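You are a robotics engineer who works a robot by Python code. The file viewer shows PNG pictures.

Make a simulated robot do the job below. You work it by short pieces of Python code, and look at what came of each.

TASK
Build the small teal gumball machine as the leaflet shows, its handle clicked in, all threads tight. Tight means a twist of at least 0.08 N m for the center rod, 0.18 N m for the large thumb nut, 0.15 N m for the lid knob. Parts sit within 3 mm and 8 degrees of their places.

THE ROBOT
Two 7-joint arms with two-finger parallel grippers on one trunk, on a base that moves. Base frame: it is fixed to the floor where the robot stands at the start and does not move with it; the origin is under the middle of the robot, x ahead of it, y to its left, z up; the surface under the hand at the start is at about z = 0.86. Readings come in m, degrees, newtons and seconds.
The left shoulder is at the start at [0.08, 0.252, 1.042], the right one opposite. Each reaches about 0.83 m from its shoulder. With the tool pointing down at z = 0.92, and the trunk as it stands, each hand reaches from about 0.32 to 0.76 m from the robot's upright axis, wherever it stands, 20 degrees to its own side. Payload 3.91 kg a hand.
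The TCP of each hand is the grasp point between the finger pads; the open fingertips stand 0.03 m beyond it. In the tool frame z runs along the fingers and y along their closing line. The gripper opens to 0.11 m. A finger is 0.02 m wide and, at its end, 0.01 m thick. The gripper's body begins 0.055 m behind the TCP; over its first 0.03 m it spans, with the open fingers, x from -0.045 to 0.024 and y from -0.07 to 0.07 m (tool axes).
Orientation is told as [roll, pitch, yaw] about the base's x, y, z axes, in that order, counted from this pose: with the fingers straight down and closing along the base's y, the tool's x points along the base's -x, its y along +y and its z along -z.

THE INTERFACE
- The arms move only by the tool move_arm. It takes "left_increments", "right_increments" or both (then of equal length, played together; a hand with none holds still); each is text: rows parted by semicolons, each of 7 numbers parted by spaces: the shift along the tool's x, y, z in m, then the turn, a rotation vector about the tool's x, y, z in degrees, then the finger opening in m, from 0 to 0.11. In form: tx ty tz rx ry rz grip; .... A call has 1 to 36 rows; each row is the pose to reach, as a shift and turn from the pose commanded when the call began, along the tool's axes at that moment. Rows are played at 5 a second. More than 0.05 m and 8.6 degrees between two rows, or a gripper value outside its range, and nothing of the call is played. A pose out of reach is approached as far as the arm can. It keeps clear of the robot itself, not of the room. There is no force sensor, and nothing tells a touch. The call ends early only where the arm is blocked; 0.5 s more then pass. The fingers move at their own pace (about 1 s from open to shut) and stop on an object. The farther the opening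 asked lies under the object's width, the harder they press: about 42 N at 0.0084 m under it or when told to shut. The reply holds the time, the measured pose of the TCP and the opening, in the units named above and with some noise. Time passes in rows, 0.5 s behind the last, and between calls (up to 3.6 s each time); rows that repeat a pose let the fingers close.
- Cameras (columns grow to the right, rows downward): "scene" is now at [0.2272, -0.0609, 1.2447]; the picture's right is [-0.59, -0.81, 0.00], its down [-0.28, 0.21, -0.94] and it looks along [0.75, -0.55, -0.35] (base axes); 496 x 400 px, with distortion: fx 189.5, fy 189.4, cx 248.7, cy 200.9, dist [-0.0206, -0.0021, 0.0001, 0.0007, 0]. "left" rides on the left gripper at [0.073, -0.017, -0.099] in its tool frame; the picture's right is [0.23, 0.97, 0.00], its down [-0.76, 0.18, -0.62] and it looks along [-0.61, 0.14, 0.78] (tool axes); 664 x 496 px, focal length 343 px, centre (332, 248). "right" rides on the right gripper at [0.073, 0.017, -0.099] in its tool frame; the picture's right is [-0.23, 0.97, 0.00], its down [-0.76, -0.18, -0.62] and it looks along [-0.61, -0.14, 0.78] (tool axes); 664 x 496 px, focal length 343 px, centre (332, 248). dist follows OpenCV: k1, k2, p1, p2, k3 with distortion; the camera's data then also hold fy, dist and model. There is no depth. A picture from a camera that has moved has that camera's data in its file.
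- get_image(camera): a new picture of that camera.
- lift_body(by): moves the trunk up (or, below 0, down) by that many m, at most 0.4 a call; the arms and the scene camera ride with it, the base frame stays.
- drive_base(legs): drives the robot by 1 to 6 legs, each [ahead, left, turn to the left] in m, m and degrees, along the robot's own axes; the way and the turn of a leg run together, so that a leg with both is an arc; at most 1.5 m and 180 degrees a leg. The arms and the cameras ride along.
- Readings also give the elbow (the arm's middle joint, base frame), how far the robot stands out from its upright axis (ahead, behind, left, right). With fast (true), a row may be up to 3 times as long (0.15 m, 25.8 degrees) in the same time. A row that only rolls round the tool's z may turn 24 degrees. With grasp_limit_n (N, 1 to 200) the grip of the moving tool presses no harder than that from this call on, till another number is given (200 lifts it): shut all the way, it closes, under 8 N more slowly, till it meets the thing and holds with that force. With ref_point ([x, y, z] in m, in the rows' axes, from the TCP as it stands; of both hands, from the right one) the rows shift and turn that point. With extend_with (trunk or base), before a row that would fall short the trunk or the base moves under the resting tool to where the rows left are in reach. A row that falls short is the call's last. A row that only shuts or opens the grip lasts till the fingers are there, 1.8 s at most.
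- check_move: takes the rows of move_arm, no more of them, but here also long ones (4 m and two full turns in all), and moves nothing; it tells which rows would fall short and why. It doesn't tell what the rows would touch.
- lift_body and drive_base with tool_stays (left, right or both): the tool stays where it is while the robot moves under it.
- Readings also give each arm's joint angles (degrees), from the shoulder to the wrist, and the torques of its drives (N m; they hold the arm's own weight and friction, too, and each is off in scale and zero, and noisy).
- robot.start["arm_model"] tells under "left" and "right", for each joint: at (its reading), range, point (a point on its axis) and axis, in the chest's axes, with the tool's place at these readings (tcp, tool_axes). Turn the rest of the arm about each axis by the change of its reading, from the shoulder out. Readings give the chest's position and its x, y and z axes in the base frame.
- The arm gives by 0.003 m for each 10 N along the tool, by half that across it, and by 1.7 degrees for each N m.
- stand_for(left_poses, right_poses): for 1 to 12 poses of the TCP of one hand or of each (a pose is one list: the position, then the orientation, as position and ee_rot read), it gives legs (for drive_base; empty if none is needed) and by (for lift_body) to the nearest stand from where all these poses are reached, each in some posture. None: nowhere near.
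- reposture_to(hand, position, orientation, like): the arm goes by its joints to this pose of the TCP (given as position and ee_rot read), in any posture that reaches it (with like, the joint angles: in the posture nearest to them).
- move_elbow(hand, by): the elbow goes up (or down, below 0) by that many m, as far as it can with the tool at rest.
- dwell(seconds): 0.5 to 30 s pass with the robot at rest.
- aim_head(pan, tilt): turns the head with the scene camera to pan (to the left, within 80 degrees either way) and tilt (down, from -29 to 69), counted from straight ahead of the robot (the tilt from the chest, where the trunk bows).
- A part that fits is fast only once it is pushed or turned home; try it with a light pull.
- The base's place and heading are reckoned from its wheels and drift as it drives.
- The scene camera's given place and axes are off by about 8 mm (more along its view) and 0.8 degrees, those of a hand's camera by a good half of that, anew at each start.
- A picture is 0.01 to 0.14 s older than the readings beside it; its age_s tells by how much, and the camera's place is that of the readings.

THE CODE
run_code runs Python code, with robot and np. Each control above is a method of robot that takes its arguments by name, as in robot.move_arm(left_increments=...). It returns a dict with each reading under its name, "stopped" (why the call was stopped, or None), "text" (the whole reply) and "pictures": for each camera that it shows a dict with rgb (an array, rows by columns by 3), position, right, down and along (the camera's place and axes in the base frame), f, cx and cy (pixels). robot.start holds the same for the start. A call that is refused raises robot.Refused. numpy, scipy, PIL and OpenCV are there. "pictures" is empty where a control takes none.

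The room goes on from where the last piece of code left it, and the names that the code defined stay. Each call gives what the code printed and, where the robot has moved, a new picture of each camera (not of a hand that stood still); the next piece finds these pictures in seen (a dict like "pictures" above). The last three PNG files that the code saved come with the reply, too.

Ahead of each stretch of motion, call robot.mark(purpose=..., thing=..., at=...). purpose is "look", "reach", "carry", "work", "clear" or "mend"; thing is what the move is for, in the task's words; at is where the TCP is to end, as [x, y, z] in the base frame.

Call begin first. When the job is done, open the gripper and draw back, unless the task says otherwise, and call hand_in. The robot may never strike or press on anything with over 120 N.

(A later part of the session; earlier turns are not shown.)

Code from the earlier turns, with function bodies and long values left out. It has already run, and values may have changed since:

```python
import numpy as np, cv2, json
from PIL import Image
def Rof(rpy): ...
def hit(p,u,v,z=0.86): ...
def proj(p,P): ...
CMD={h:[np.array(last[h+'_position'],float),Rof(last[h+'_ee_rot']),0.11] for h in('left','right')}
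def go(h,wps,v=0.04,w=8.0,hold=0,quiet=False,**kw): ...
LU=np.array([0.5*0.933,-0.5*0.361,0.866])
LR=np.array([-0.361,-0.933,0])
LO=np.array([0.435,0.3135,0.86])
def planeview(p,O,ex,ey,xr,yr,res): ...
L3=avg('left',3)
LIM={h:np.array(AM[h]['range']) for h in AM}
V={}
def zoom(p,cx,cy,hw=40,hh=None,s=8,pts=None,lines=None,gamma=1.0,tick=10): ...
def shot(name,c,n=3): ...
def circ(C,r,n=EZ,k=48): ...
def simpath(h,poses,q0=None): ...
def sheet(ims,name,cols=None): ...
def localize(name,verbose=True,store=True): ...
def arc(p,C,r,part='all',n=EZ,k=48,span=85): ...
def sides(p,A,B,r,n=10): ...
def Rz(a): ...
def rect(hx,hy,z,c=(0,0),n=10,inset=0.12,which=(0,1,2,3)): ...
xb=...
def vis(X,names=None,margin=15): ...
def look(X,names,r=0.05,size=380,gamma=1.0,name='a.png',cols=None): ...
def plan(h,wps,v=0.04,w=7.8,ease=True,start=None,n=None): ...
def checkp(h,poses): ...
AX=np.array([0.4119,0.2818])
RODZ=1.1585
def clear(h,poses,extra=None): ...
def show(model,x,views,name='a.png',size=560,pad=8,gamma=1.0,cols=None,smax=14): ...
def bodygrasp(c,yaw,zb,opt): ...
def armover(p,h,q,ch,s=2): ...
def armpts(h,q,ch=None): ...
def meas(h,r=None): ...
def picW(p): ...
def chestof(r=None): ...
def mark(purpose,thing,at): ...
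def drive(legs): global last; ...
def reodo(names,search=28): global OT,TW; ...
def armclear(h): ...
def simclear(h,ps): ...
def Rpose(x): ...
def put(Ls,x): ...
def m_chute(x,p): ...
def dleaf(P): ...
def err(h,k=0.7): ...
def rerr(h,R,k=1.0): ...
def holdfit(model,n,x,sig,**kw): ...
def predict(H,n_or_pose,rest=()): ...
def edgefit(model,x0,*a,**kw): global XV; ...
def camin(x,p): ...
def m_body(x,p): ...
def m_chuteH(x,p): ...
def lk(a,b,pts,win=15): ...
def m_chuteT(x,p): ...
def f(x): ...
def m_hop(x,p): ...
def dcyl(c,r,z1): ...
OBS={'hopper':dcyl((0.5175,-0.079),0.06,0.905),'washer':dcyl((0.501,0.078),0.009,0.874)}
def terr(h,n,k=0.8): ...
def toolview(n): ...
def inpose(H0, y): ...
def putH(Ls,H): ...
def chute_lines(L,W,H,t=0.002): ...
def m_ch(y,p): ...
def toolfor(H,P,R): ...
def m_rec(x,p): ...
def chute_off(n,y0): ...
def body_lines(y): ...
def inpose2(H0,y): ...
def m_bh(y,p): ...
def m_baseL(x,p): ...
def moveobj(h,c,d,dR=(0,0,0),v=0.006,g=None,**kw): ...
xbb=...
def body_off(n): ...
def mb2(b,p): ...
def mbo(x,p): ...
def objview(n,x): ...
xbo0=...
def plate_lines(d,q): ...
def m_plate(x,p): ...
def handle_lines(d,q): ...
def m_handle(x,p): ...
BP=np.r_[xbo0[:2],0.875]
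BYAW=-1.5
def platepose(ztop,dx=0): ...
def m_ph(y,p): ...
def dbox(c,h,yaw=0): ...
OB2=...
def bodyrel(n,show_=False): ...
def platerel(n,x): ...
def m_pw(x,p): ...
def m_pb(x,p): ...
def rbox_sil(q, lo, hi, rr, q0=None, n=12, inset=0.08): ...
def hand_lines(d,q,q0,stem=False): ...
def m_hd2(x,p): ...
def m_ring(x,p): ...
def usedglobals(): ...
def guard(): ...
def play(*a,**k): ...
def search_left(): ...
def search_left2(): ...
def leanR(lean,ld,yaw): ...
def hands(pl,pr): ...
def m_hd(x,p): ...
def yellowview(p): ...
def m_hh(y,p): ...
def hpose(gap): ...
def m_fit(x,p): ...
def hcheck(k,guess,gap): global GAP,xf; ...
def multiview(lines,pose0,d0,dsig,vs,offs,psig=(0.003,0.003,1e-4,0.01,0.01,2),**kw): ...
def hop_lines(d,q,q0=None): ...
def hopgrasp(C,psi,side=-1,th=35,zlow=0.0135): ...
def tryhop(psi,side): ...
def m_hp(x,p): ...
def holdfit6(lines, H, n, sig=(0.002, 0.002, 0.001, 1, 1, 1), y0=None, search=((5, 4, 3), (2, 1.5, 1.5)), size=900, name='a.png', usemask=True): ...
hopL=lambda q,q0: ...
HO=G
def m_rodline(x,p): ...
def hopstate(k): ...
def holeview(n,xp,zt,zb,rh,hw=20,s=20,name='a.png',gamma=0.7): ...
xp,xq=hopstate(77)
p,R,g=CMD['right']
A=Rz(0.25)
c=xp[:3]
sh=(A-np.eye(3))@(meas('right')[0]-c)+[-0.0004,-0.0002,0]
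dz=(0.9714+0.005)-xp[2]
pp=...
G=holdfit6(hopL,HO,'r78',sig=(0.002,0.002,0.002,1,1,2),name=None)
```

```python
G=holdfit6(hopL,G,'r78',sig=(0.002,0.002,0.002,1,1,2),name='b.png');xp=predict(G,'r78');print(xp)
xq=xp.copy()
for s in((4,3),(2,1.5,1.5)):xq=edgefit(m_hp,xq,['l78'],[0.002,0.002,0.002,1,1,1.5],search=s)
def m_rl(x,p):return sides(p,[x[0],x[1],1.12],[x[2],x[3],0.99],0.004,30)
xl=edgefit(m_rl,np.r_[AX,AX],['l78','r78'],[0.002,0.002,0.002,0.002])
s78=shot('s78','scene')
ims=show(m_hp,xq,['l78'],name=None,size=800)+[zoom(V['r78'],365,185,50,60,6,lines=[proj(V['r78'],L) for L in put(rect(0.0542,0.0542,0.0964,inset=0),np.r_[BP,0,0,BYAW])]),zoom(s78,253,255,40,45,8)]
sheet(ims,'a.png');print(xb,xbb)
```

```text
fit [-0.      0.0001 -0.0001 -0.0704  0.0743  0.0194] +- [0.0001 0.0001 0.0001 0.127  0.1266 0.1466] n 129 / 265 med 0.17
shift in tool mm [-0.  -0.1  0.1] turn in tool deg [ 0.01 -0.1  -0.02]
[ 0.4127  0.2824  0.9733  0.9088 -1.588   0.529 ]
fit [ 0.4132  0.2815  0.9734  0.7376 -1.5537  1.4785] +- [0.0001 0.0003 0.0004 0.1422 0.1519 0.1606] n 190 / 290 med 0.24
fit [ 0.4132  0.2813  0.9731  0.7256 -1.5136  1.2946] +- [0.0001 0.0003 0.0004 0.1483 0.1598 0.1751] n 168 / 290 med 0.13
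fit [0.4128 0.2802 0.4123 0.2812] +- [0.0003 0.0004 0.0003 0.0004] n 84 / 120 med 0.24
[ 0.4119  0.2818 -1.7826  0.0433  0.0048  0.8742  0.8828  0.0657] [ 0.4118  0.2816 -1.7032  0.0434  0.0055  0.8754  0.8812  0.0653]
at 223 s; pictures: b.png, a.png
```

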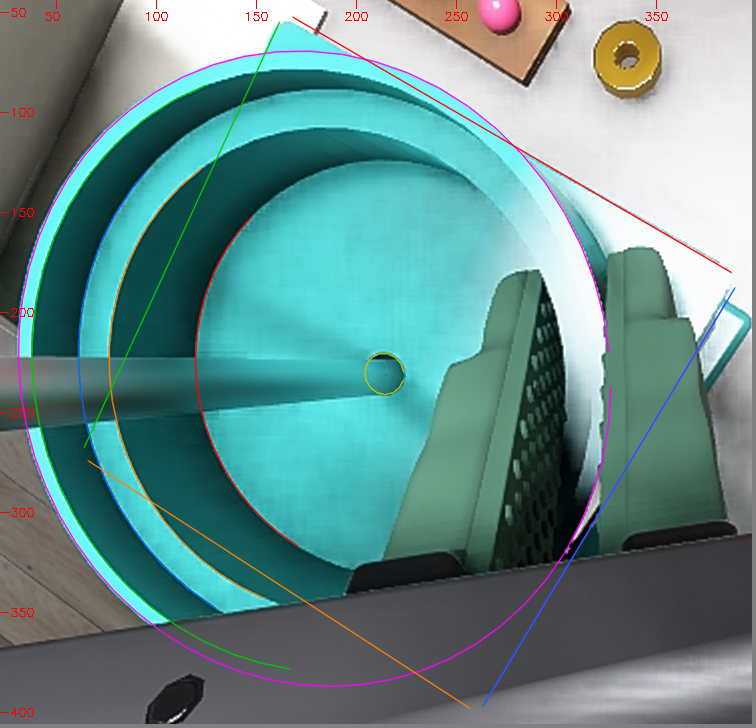

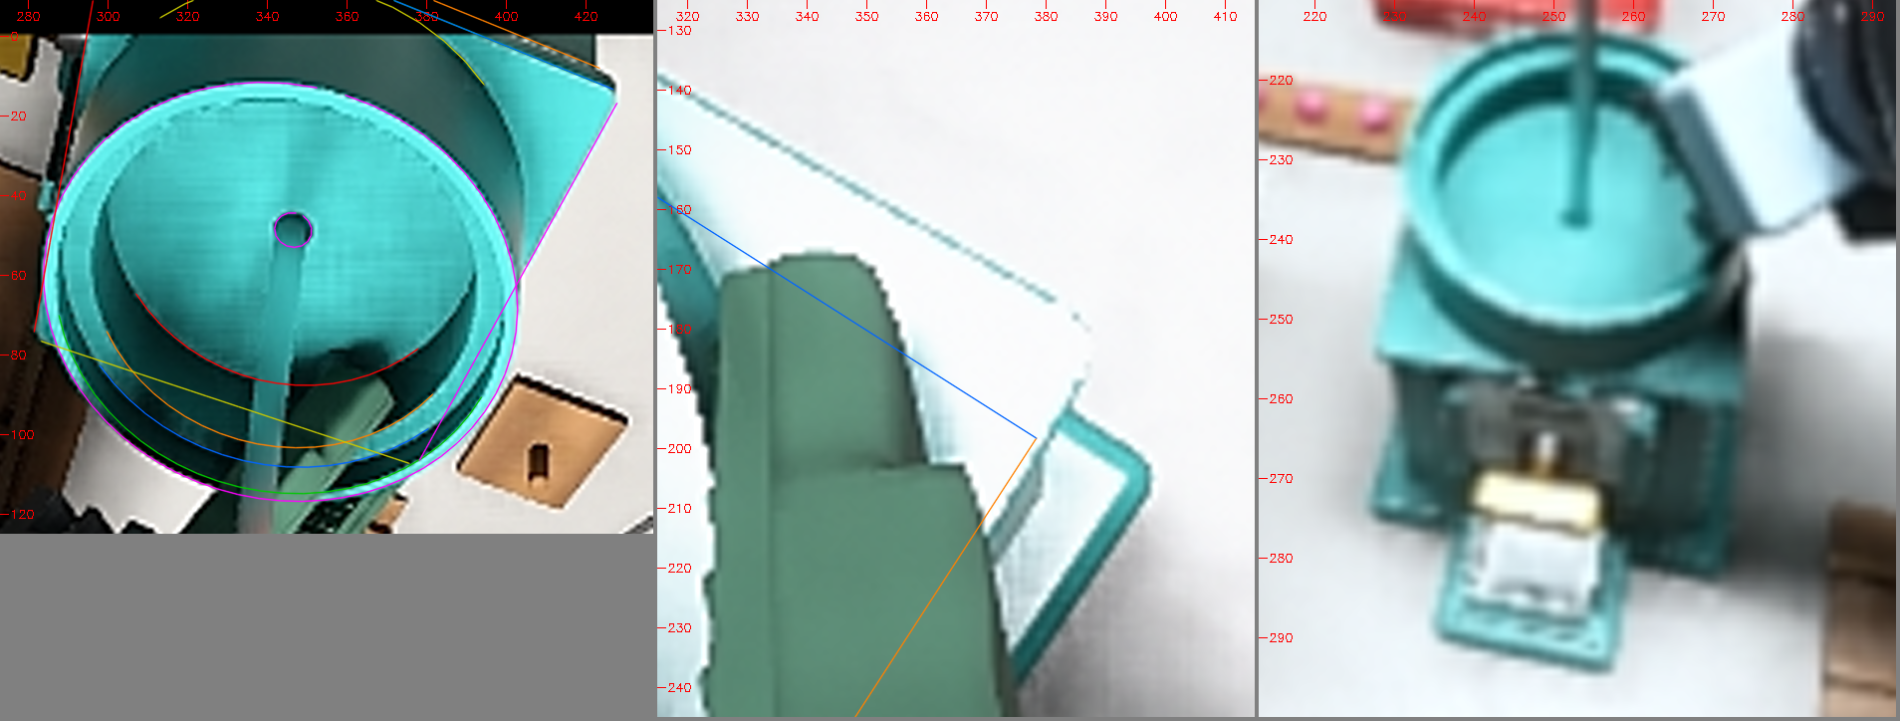

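```python
for n in('r70','l70'):localize(n,store=False)
xb70=edgefit(m_body,np.r_[BP,0,0,BYAW,xbo0[6:]],['r70','l70'],[0.002,0.002,0.001,0.01,0.01,1,2e-4,2e-4,1e-5])
moveobj('right',xp[:3]+[0,0,0.008],[-0.0005,0.0,0.0006],dR=(-0.82,1.55,-2.35),v=0.002,w=1.0)
shot('r79','right');shot('l79','left');localize('r79',store=False);localize('l79',store=False,verbose=False)
G=holdfit6(hopL,G,'r79',sig=(0.002,0.002,0.002,1,1,2),name='b.png');xp=predict(G,'r79');print(xp)
xq=xp.copy()
for s in((4,3),(2,1.5,1.5)):xq=edgefit(m_hp,xq,['l79'],[0.002,0.002,0.002,1,1,1.5],search=s)
show(m_hp,xq,['l79'],size=800);
```

```text
r70 n 7 in 4 med 0.54 true tcp [0.3022 0.2576 0.9837] -read mm [-0.2 -0.1  0.3] deg [-0.01 -0.05  0.12] sd [0.4 0.5 0.4]
l70 n 22 in 9 med 1.13 true tcp [0.3843 0.344  1.0261] -read mm [ 0.3  1.1 -0.4] deg [ 0.05 -0.05  0.12] sd [0.5 0.4 0.5]
fit [ 0.4128  0.2812  0.8753 -0.0001 -0.0017 -1.2987  0.0547  0.0047  0.0964] +- [0.0001 0.0001 0.0001 0.0099 0.0099 0.0662 0.     0.0001 0.    ] n 157 / 282 med 0.27
right W pos [0.4364 0.2335 1.0194] rot [  -0.6   33.7 -140.6] grip 0.0113 | err mm [-0.6 -1.7  2.4] deg [ 0.14 -0.23  0.14]
   q [112.3, 22.0, -116.9, 117.7, -125.3, 48.9, 73.3] tau [24.12, 0.57, 8.49, 0.98, -0.62, -0.46, 0.06] elbow [ 0.344 -0.116  1.307]
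t 223.6 stopped None {"right joints allow a turn about the tool's z of": [160.0, -290.0]} chest [0.009 0.238 1.254] base [0.0955, 0.2139, -19.7]
r79 n 23 in 14 med 0.72 true tcp [0.4378 0.2351 1.0195] -read mm [1.4 1.6 0.1] deg [ 0.08 -0.12  0.26] sd [0.4 0.5 0.3]
fit [-0.      0.     -0.     -0.0757  0.0606  0.5539] +- [0.     0.0001 0.0001 0.1203 0.1152 0.1202] n 136 / 265 med 0.17
shift in tool mm [-0.  -0.   0.1] turn in tool deg [ 0.29 -0.1  -0.47]
[ 0.4125  0.2825  0.9728  0.0191 -0.0672 -0.9587]
fit [ 0.4127  0.2815  0.9724 -0.1508 -0.3359 -0.2716] +- [0.0001 0.0003 0.0004 0.1474 0.1555 0.1707] n 188 / 278 med 0.23
fit [ 0.4128  0.2812  0.9719 -0.1441 -0.3186 -0.4631] +- [0.0001 0.0003 0.0004 0.1503 0.1591 0.174 ] n 163 / 278 med 0.11
at 224 s; pictures: scene, b.png, a.png
```

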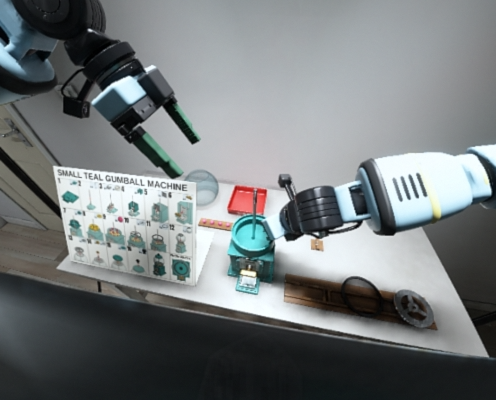

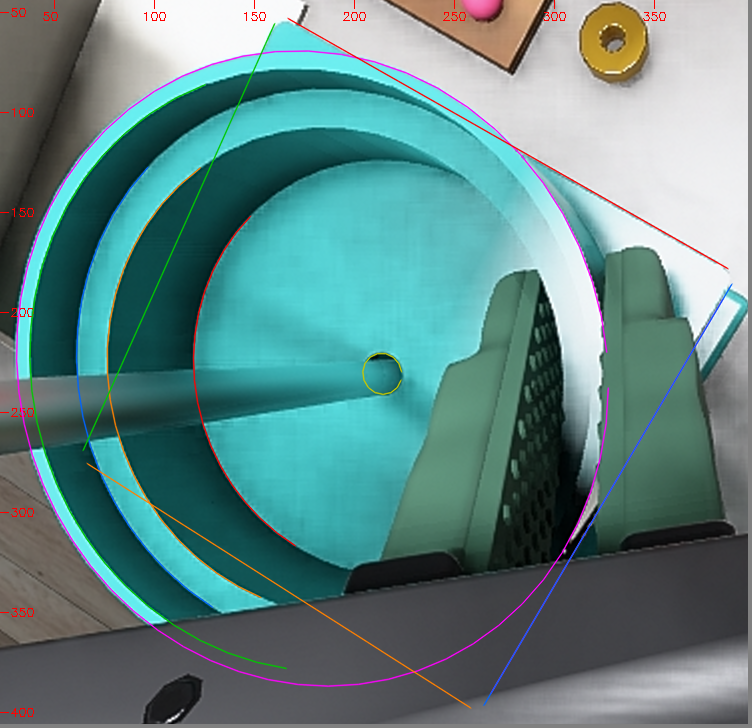

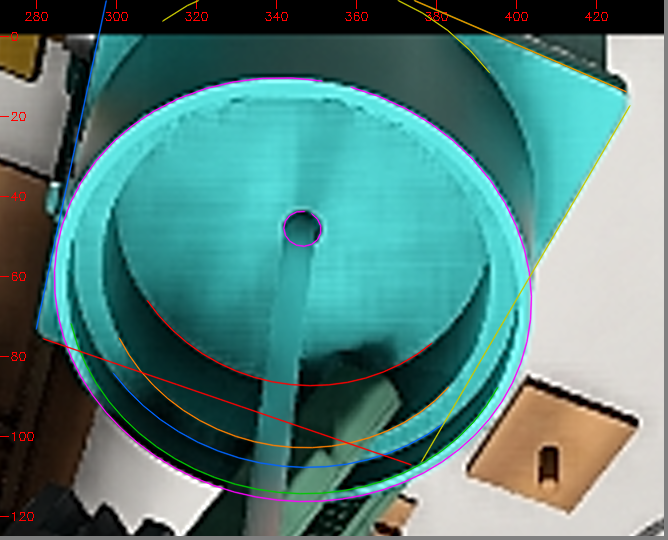

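```python
p,R,g=CMD['right'];A=Rz(-0.65);sh=(A-np.eye(3))@(meas('right')[0]-xp[:3])+[-0.0002,-0.0002,0]
go('right',[(p+sh+[0,0,-0.0004],A@R,None,0.0008),(p+sh+[0,0,-0.0062],A@R,None,0.0016)])
shot('r80','right');shot('l80','left');localize('r80',store=False);localize('l80',store=False,verbose=False)
G=holdfit6(hopL,G,'r80',sig=(0.002,0.002,0.002,1,1,2),name=None);xp=predict(G,'r80');print(xp)
xq=xp.copy()
for s in((4,3),(2,1.5,1.5)):xq=edgefit(m_hp,xq,['l80'],[0.002,0.002,0.002,1,1,1.5],search=s)
show(m_hp,xq,['l80'],size=800);
```

```text
right W pos [0.4362 0.2345 1.013 ] rot [  -1.    33.6 -141.8] grip 0.0113 | err mm [-0.  -0.2  2.2] deg [ 0.33  0.06 -0.19]
   q [111.1, 21.9, -116.8, 117.7, -126.7, 49.9, 74.9] tau [25.39, 0.15, 8.6, 2.1, -0.53, -0.55, 0.1] elbow [ 0.343 -0.114  1.3  ]
t 225.3 stopped None {"right joints allow a turn about the tool's z of": [160.0, -290.0]} chest [0.009 0.238 1.254] base [0.0955, 0.2139, -19.7]
r80 n 21 in 15 med 0.66 true tcp [0.4367 0.2346 1.0126] -read mm [ 0.5  0.1 -0.4] deg [-0.03 -0.05  0.08] sd [0.4 0.4 0.2]
fit [ 0.      0.     -0.     -0.0117  0.0196  0.0373] +- [0.     0.0001 0.0001 0.125  0.1165 0.0943] n 138 / 265 med 0.17
shift in tool mm [0.  0.  0.1] turn in tool deg [ 0.02 -0.02 -0.03]
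[ 0.4122  0.2826  0.966   0.1005  0.3056 -2.0743]
fit [ 0.4125  0.281   0.9648 -0.2079  0.0265 -1.6606] +- [0.0001 0.0003 0.0004 0.1499 0.1547 0.1632] n 192 / 290 med 0.19
fit [ 0.4126  0.281   0.9648 -0.101  -0.0046 -1.7568] +- [0.0001 0.0003 0.0004 0.1512 0.1569 0.1667] n 171 / 290 med 0.11
at 225 s; pictures: scene, right, a.png
```

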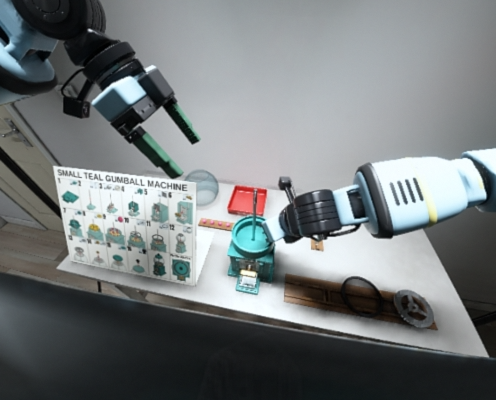

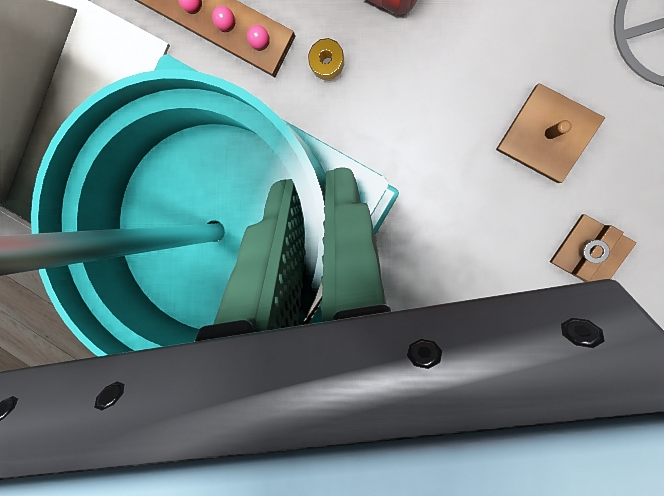

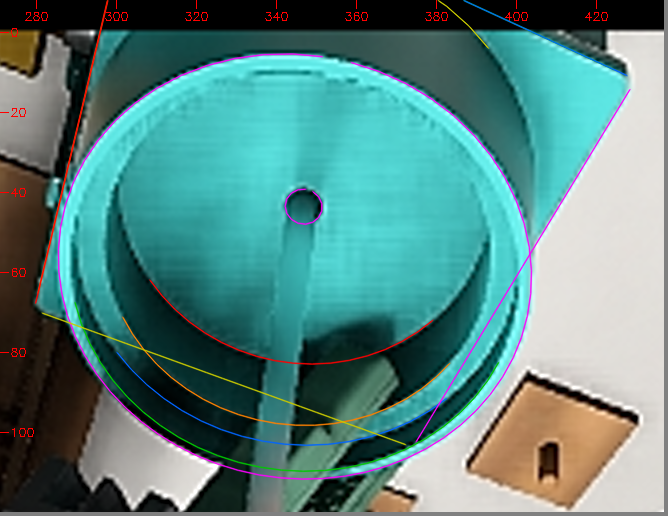

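```python
WC=np.array([0.665,-0.055,0.87]);vv=vis(WC);print([(float(a),b,c) for a,b,c in vv])
look(WC,[b for a,b,c in vv[:8]],r=0.06,size=460,name='a.png',cols=4);
im=planeview(L3,LO,LR,LU,(-0.423,0.0),(0,0.305),0.00023);Image.fromarray(im).save('b.png')
```

```text
[(0.37, 'r34', 48), (0.42, 'r28', 49), (0.44, 'r32', 49), (0.45, 'r3', 38), (0.45, 'r4', 38), (0.45, 'r5', 38), (0.47, 'pr', 41), (0.48, 'r6', 35), (0.5, 'l48', 70), (0.5, 'l49', 71), (0.5, 'l50', 71), (0.5, 'r2', 33), (0.51, 'l47', 67), (0.53, 'l51', 67), (0.55, 'r1', 32), (0.58, 'r12', 50), (0.59, 'l3', 76), (0.65, 'r0', 31), (0.67, 'l46', 44), (0.78, 'l71', 55), (0.78, 'l75', 55), (0.78, 'l76', 55), (0.78, 'l77', 55), (0.78, 'l78', 55), (0.78, 'l79', 55), (0.78, 'l80', 55), (0.82, 'l33', 55), (0.98, 'l29', 77), (1.05, 'l28', 66)]
at 225 s; pictures: a.png, b.png
```

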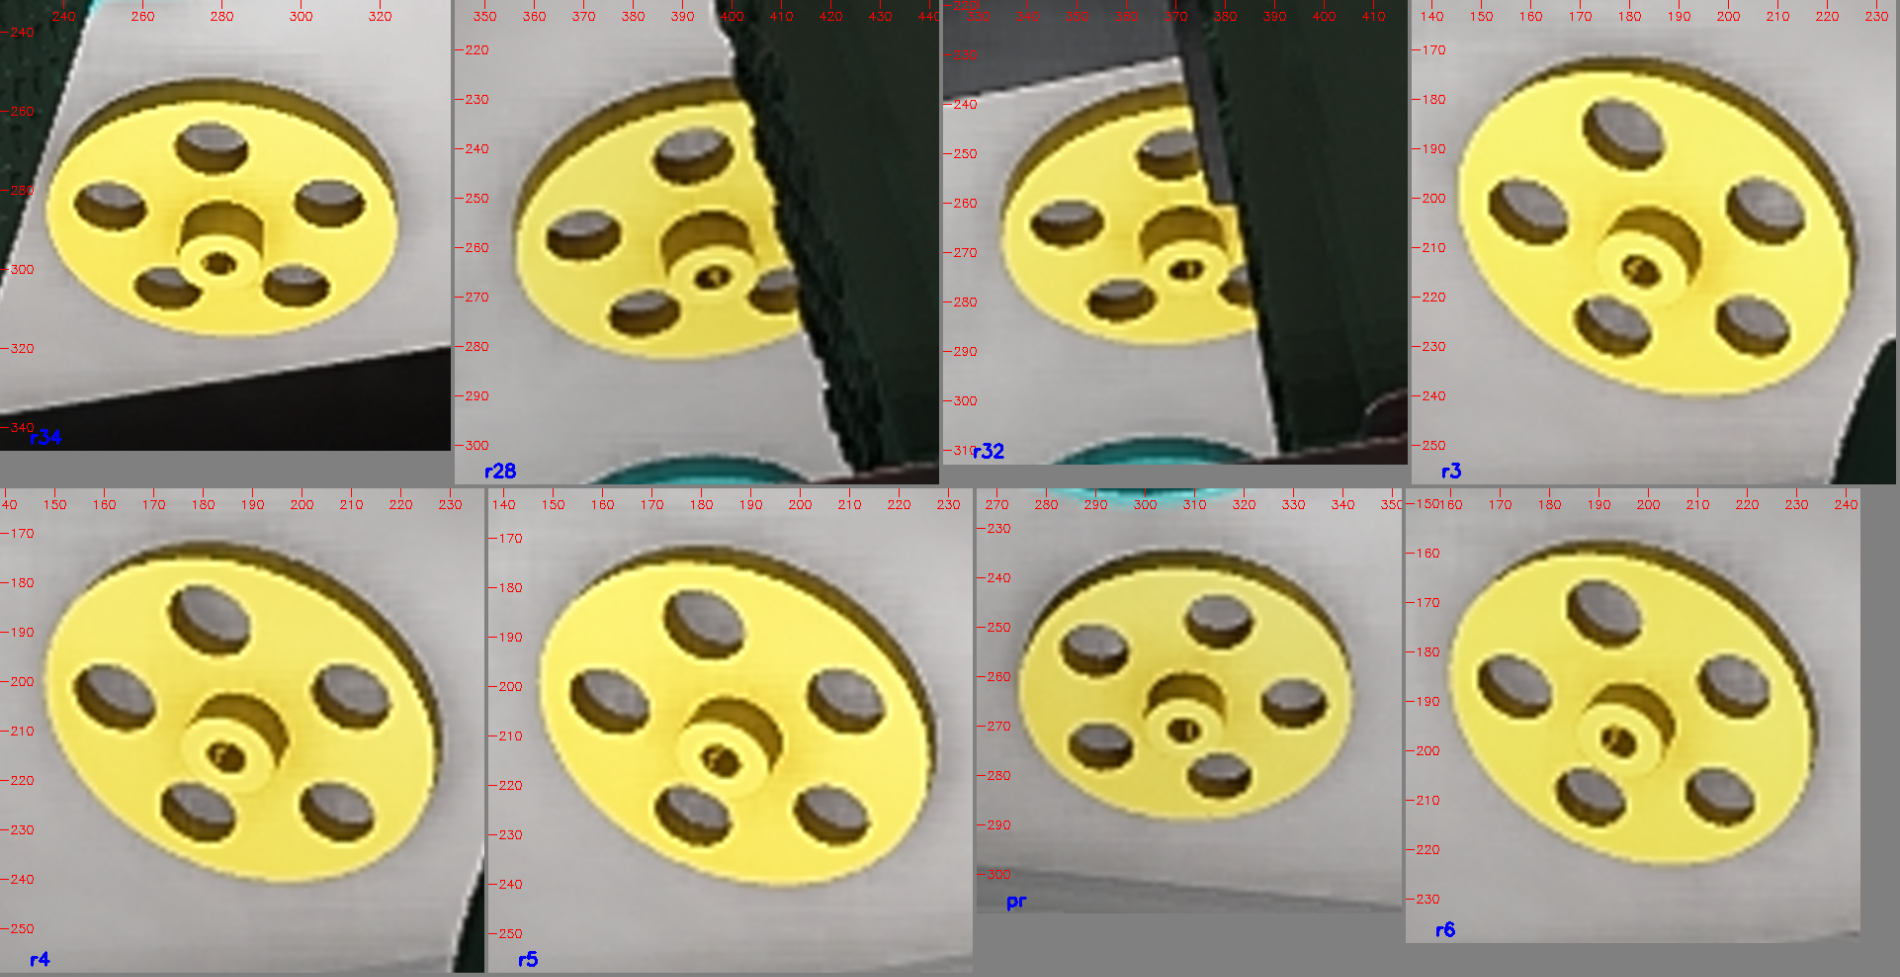

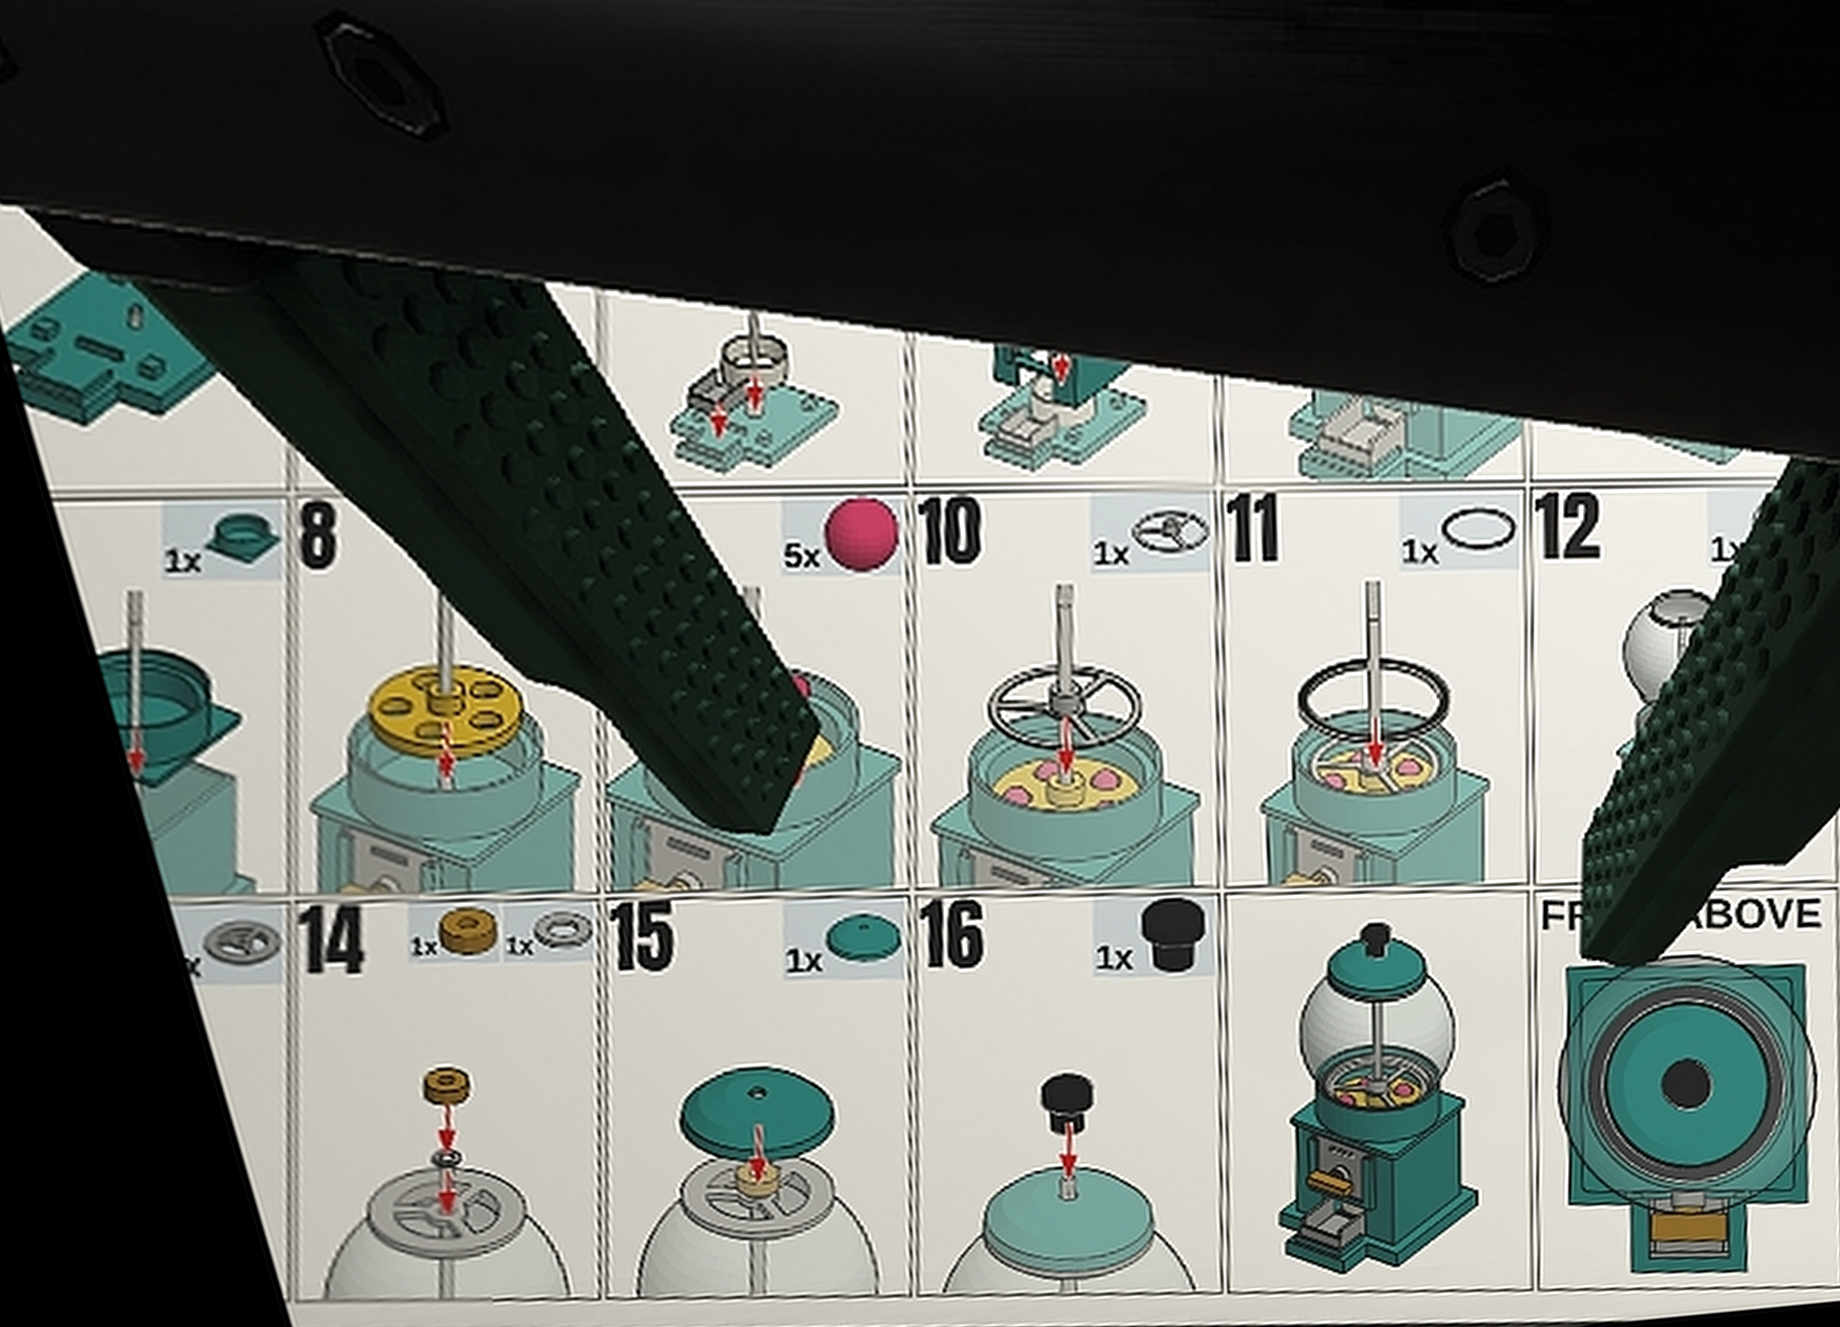

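```python
def wheel_lines(d,q,q0=None):
    Ro,t,rh,h,rb,rp,rq=d;q0=q if q0 is None else q0;P={'position':q};c=lambda z:np.array([0,0,z])
    o=[arc(P,c(t),Ro,k=60),arc(P,c(0),Ro,'near',span=60,k=60),arc(P,c(h),rh,'near',span=70,k=24),arc(P,c(h),rb,k=14)]
    for k in range(5):a=np.radians(72*k);o+=[arc(P,[rp*np.cos(a),rp*np.sin(a),t],rq,k=16)]
    return o
p=V['r34'];H5=np.array([hit(p,*uv,0.867) for uv in[(277.5,269.5),(307,283.5),(299,304),(266.5,304.5),(252,284)]]);c=H5.mean(0);print(c,np.linalg.norm(H5-c,axis=1),np.degrees(np.arctan2(*(H5-c)[:,1::-1].T))%72)
yw=np.mean(np.degrees(np.arctan2(*(H5-c)[:,1::-1].T))%72)
vs=['r34','r28','r3','pr','r71','r75']
XW,DW,of_=multiview(wheel_lines,[c[0],c[1],0.86,0,0,yw],[0.0465,0.007,0.011,0.019,0.0048,0.03,0.009],[0.002]*7,vs,[0.001]*6,search=(4,3,2,1.5,1.5))
```

```text
[ 0.6683 -0.0568  0.867 ] [0.0301 0.0299 0.0302 0.0301 0.0302] [22.9552 22.23   23.7073 22.4448 22.8742]
pose [ 0.6704 -0.0589  0.8601  0.0002  0.0006 22.8357] dims [0.0472 0.0005 0.0113 0.0127 0.0045 0.0308 0.0095] 
offs mm [[2.5, 0.0, 2.2], [-2.5, -4.1, 2.4], [0.0, -1.9, -0.1], [2.5, 2.9, 0.6], [-1.9, 4.9, 1.7], [-0.3, -2.1, 0.3]]
at 225 s; pictures: a.png
```

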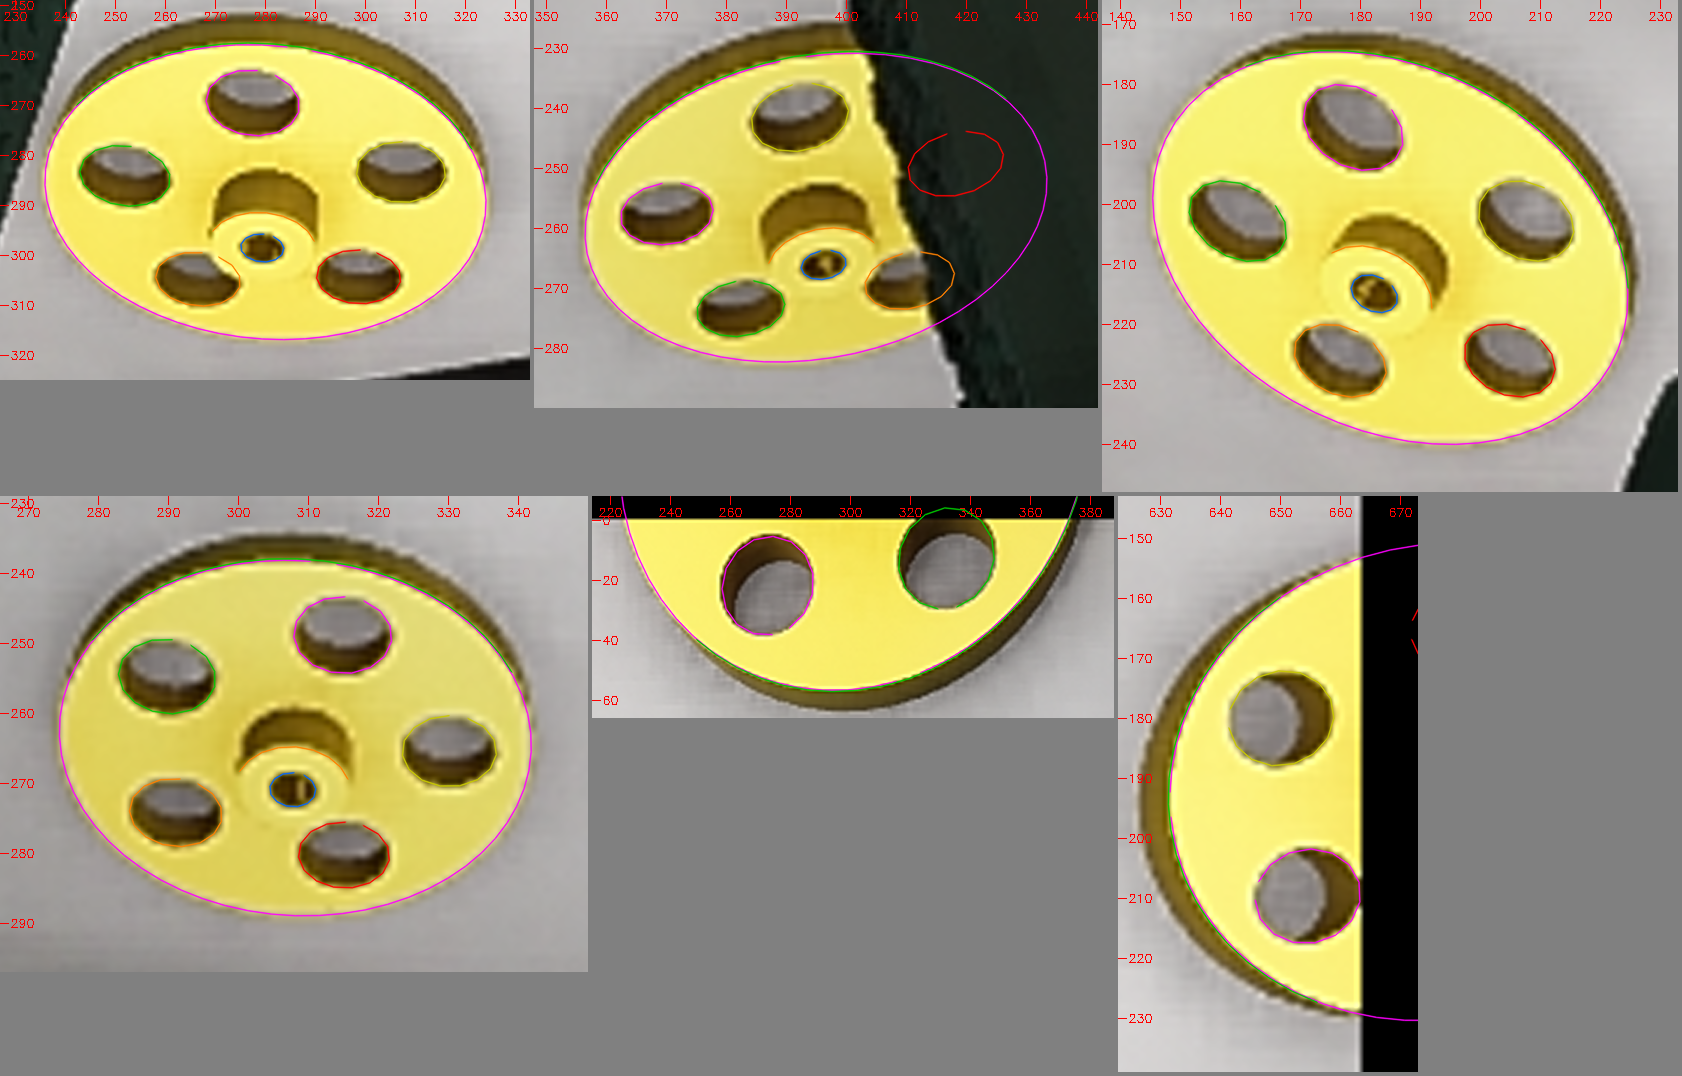

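```python
XW,DW,of_=multiview(wheel_lines,[0.6675,-0.0568,0.86,0,0,22.8],[0.0463,0.008,0.011,0.020,0.0045,0.0301,0.0093],[0.001,0.0005]+[0.001]*5,vs,[0.001]*6,search=(1.5,1.5,1.5,1.2))
BC=np.array([0.658,0.103,0.865]);vv=vis(BC);print([(float(a),b,c) for a,b,c in vv][:20])
look(BC,[b for a,b,c in vv[:8]],r=0.055,size=460,name='b.png',cols=4);
```

```text
pose [ 0.6664 -0.0563  0.86   -0.0001  0.0001 22.8206] dims [0.0462 0.0085 0.011  0.0204 0.0044 0.0301 0.0093] 
offs mm [[0.2, 0.1, 0.3], [0.5, 0.0, 0.4], [0.3, 0.2, -0.4], [0.2, 0.2, -0.1], [-1.3, -0.4, -0.0], [-0.0, -0.1, -0.1]]
[(0.32, 'r28', 30), (0.34, 'r32', 31), (0.4, 'r3', 26), (0.4, 'r4', 26), (0.4, 'r5', 26), (0.43, 'l48', 66), (0.43, 'l49', 67), (0.43, 'l50', 68), (0.44, 'l47', 63), (0.44, 'r6', 24), (0.46, 'r2', 22), (0.46, 'r21', 76), (0.47, 'l51', 63), (0.49, 'r11', 40), (0.49, 'r12', 40), (0.49, 'r14', 40), (0.5, 'pr', 43), (0.5, 'r10', 40), (0.5, 'r77', 27), (0.5, 'r8', 39)]
at 225 s; pictures: a.png, b.png
```

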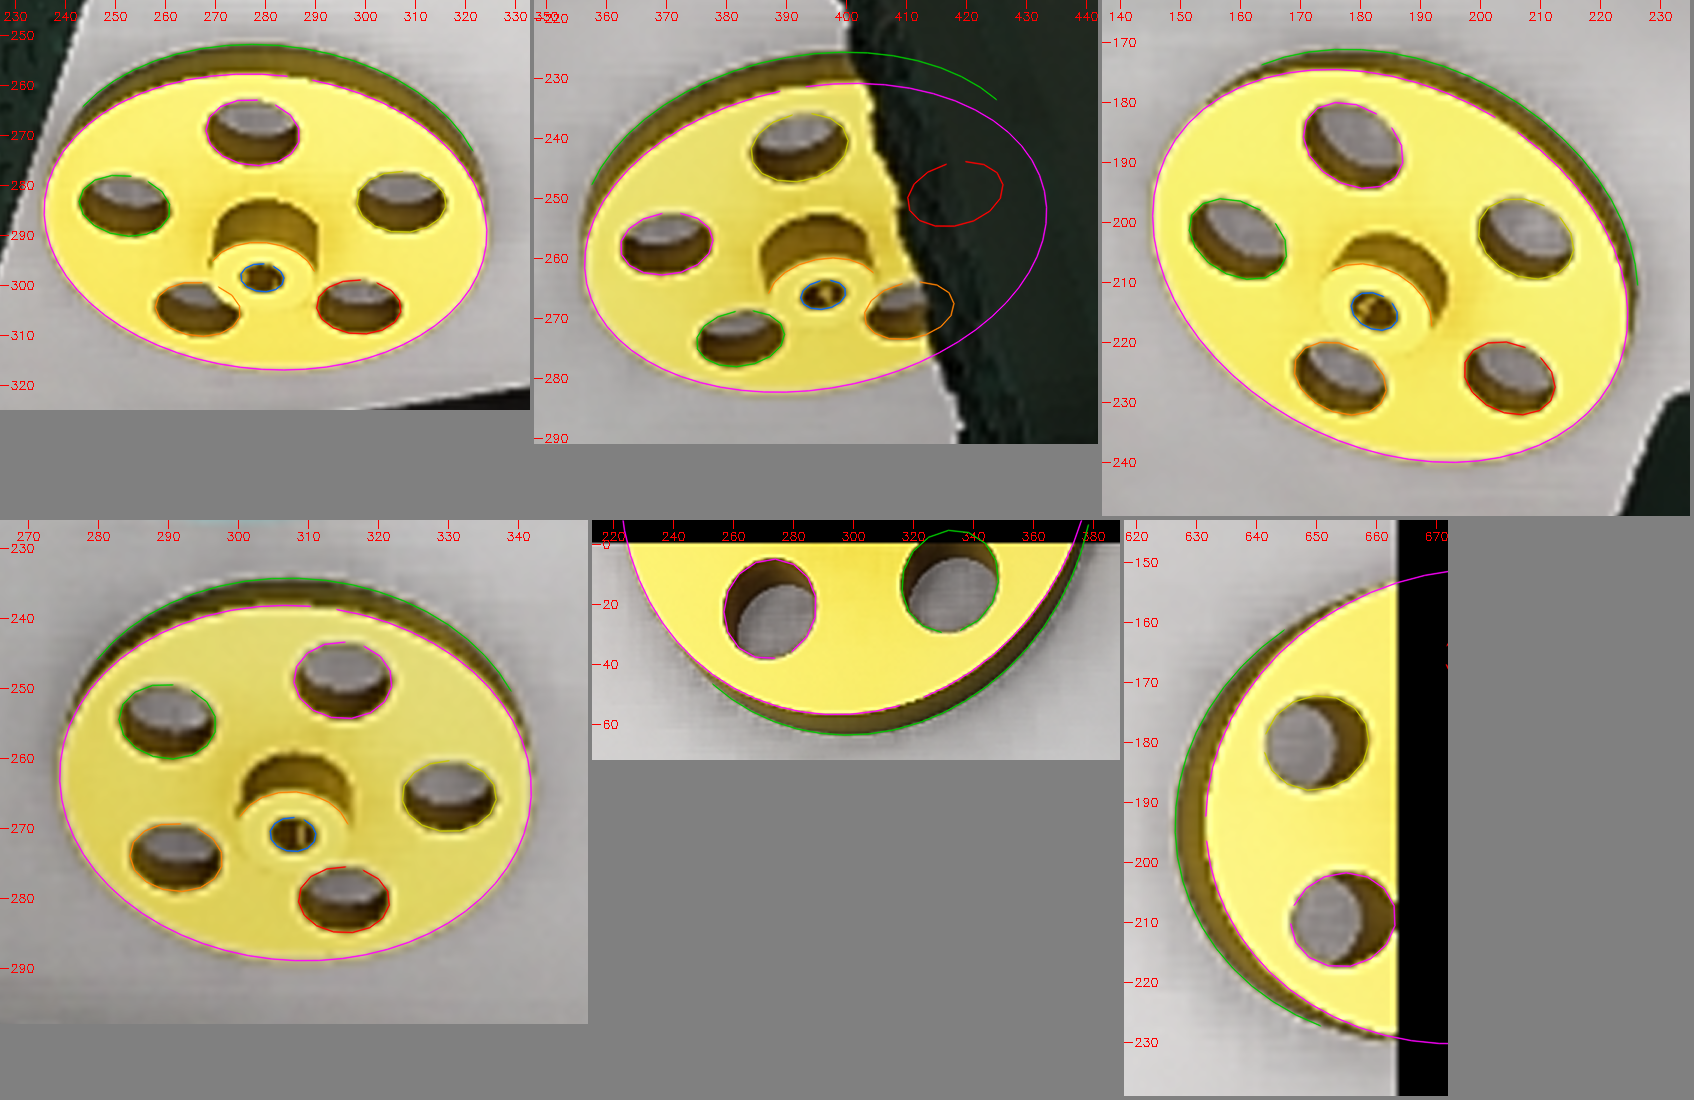

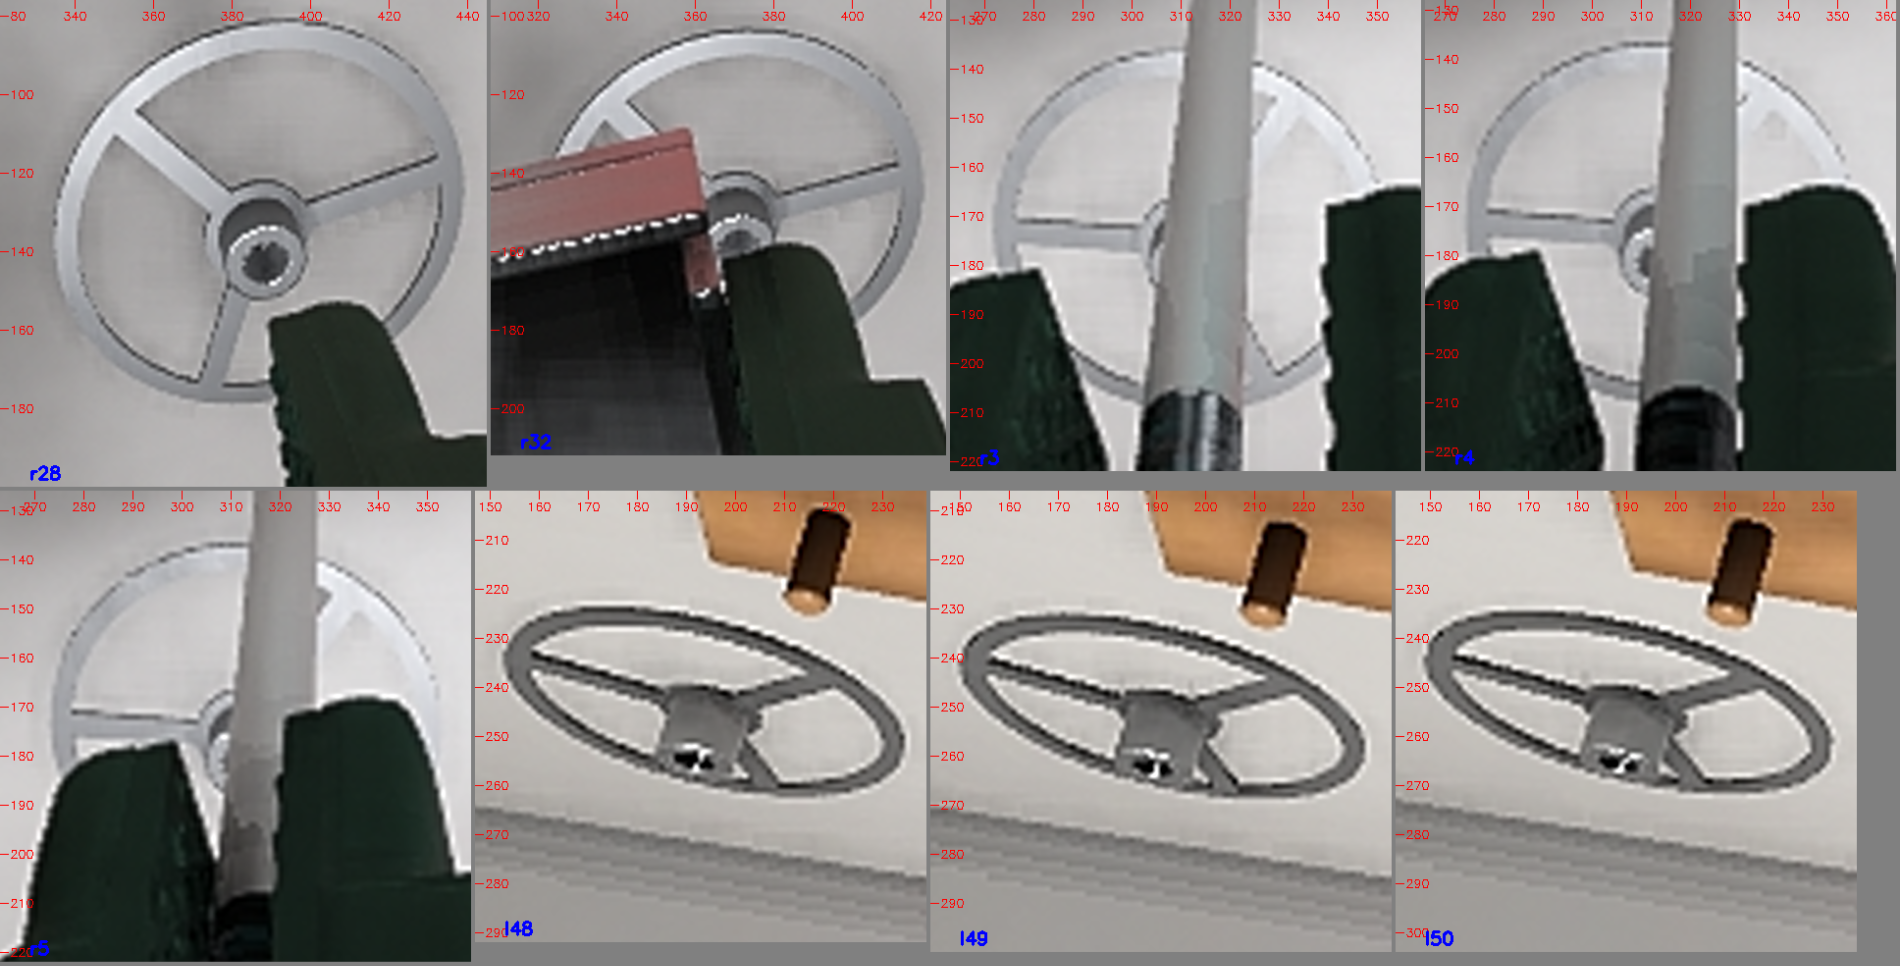

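```python
ZH=0.9657;AXH_=np.array([0.4123,0.2816])
def dhop(P):
    r=np.linalg.norm(P[:,:2]-AXH_,axis=1);z=P[:,2]-ZH
    a=np.hypot(np.maximum(np.abs(r-0.0531)-0.005,0),np.maximum(z-0.0349,0));b=np.hypot(np.maximum(np.abs(r-0.0566)-0.0015,0),np.maximum(z-0.0448,0))
    return np.minimum(a,b)
def hubgrasp(C,psi,th,zlow,s=0.0005):
    R=Rof((0,th,psi));e=Rz(psi)@[1,0,0]*np.sign(th)
    return np.array([C[0],C[1],C[2]+zlow])-s*e-R@[-0.0095*np.sign(th),0,0.0295],R
OB5={'hop':dhop,'body':OB2['body'],'lid':dcyl((0.655,-0.205),0.047,0.88),'brush':dcyl((0.658,0.103),0.046,0.875),'washer':OBS['washer'],'stand':dcyl((0.556,0.142),0.008,0.90)}
def trywheel(psi,th,dy=29.7):
    P,R=hubgrasp(XW[:3],psi,th,0.0098);H=(R.T@(XW[:3]-P),R.T@Rz(XW[5]))
    Pa,Ra=toolfor(H,[*AX,RODZ+0.008],Rz(XW[5]+dy));Pb,_=toolfor(H,[*AX,ZH+0.0109],Rz(XW[5]+dy))
    p,R_,g=CMD['right']
    ps=plan('right',[(p+[0,0,0.045],None,0.03),(p+[0.04,-0.1,0.06],None,0.03),(P+[0,0,0.06],R,0.036),(P,R,0.036),(P+[0,0,0.1],R,0.022),(Pa+[0.05,-0.14,0.01],Ra,None),(Pa,Ra,None),(Pb,Ra,None)],v=0.04)
    o=simpath('right',ps);Q=np.array([a[0] for a in o]);m=np.minimum(Q-LIM['right'][:,0],LIM['right'][:,1]-Q)
    print(psi,th,'P',P.round(3),'err',max(a[1] for a in o).round(3),'margin',m.min(0).round(0),'j6',Q[::4,5].round(0),'qend',Q[-1].round(0));clear('right',[(Pb+[0,0,z],Ra,0.034) for z in np.arange(0,0.2,0.01)]+[(P,R,0.036)],OB5);checkp('right',ps)
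for psi in(185,200,215):trywheel(psi,55)
```

```text
185 55 P [ 0.648 -0.058  0.895] err 0.016 margin [49. 42. 25.  9.  0. 44. 74.] j6 [50. 42. 38. 32. 40. 48. 54. 70. 70.] qend [  97.   19. -114.  128. -164.   70.   98.]
right clearances {'rod-finger': (0.013, 0), 'table-finger': (0.0091, 20), 'hop-finger': (0.0032, 0), 'body-finger': (0.0142, 0), 'table-body': (0.0292, 20), 'hop-body': (0.0197, 0), 'body-body': (0.0349, 0), 'rod-cam': (0.027, 0)}
right 34 rows: right hand would fall short: row 34 (row 34: joint 5 at its end (1 is at the shoulder); short by 0.009 m and 0.0 degrees; another posture of the arm reaches the last pose; with extend_with the robot looks for a place from which the rows are in reach)
200 55 P [ 0.649 -0.062  0.895] err 0.01 margin [28. 45. 20. 12.  0. 65. 83.] j6 [50. 42. 27. 13. 18. 24. 26. 43. 49.] qend [  97.   27. -113.  127. -164.   50.   85.]
right clearances {'rod-finger': (0.013, 0), 'table-finger': (0.0091, 20), 'hop-finger': (0.0032, 0), 'body-finger': (0.0142, 0), 'table-body': (0.0292, 20), 'hop-body': (0.0196, 0), 'lid-body': (0.0331, 20), 'rod-cam': (0.027, 0)}
right 34 rows: every row is in reach
215 55 P [ 0.651 -0.067  0.895] err 0.053 margin [12. 45.  0. 17.  0. 65. 66.] j6 [ 50.  41.  16. -18. -10.  -8. -12.  11.  27.] qend [ 103.   29. -119.  122. -164.   28.   77.]
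right clearances {'rod-finger': (0.013, 0), 'table-finger': (0.0091, 20), 'hop-finger': (0.0032, 0), 'body-finger': (0.0142, 0), 'table-body': (0.0292, 20), 'hop-body': (0.0196, 0), 'lid-body': (0.0113, 20), 'rod-cam': (0.027, 0)}
right 34 rows: every row is in reach
at 225 s; pictures: scene
```

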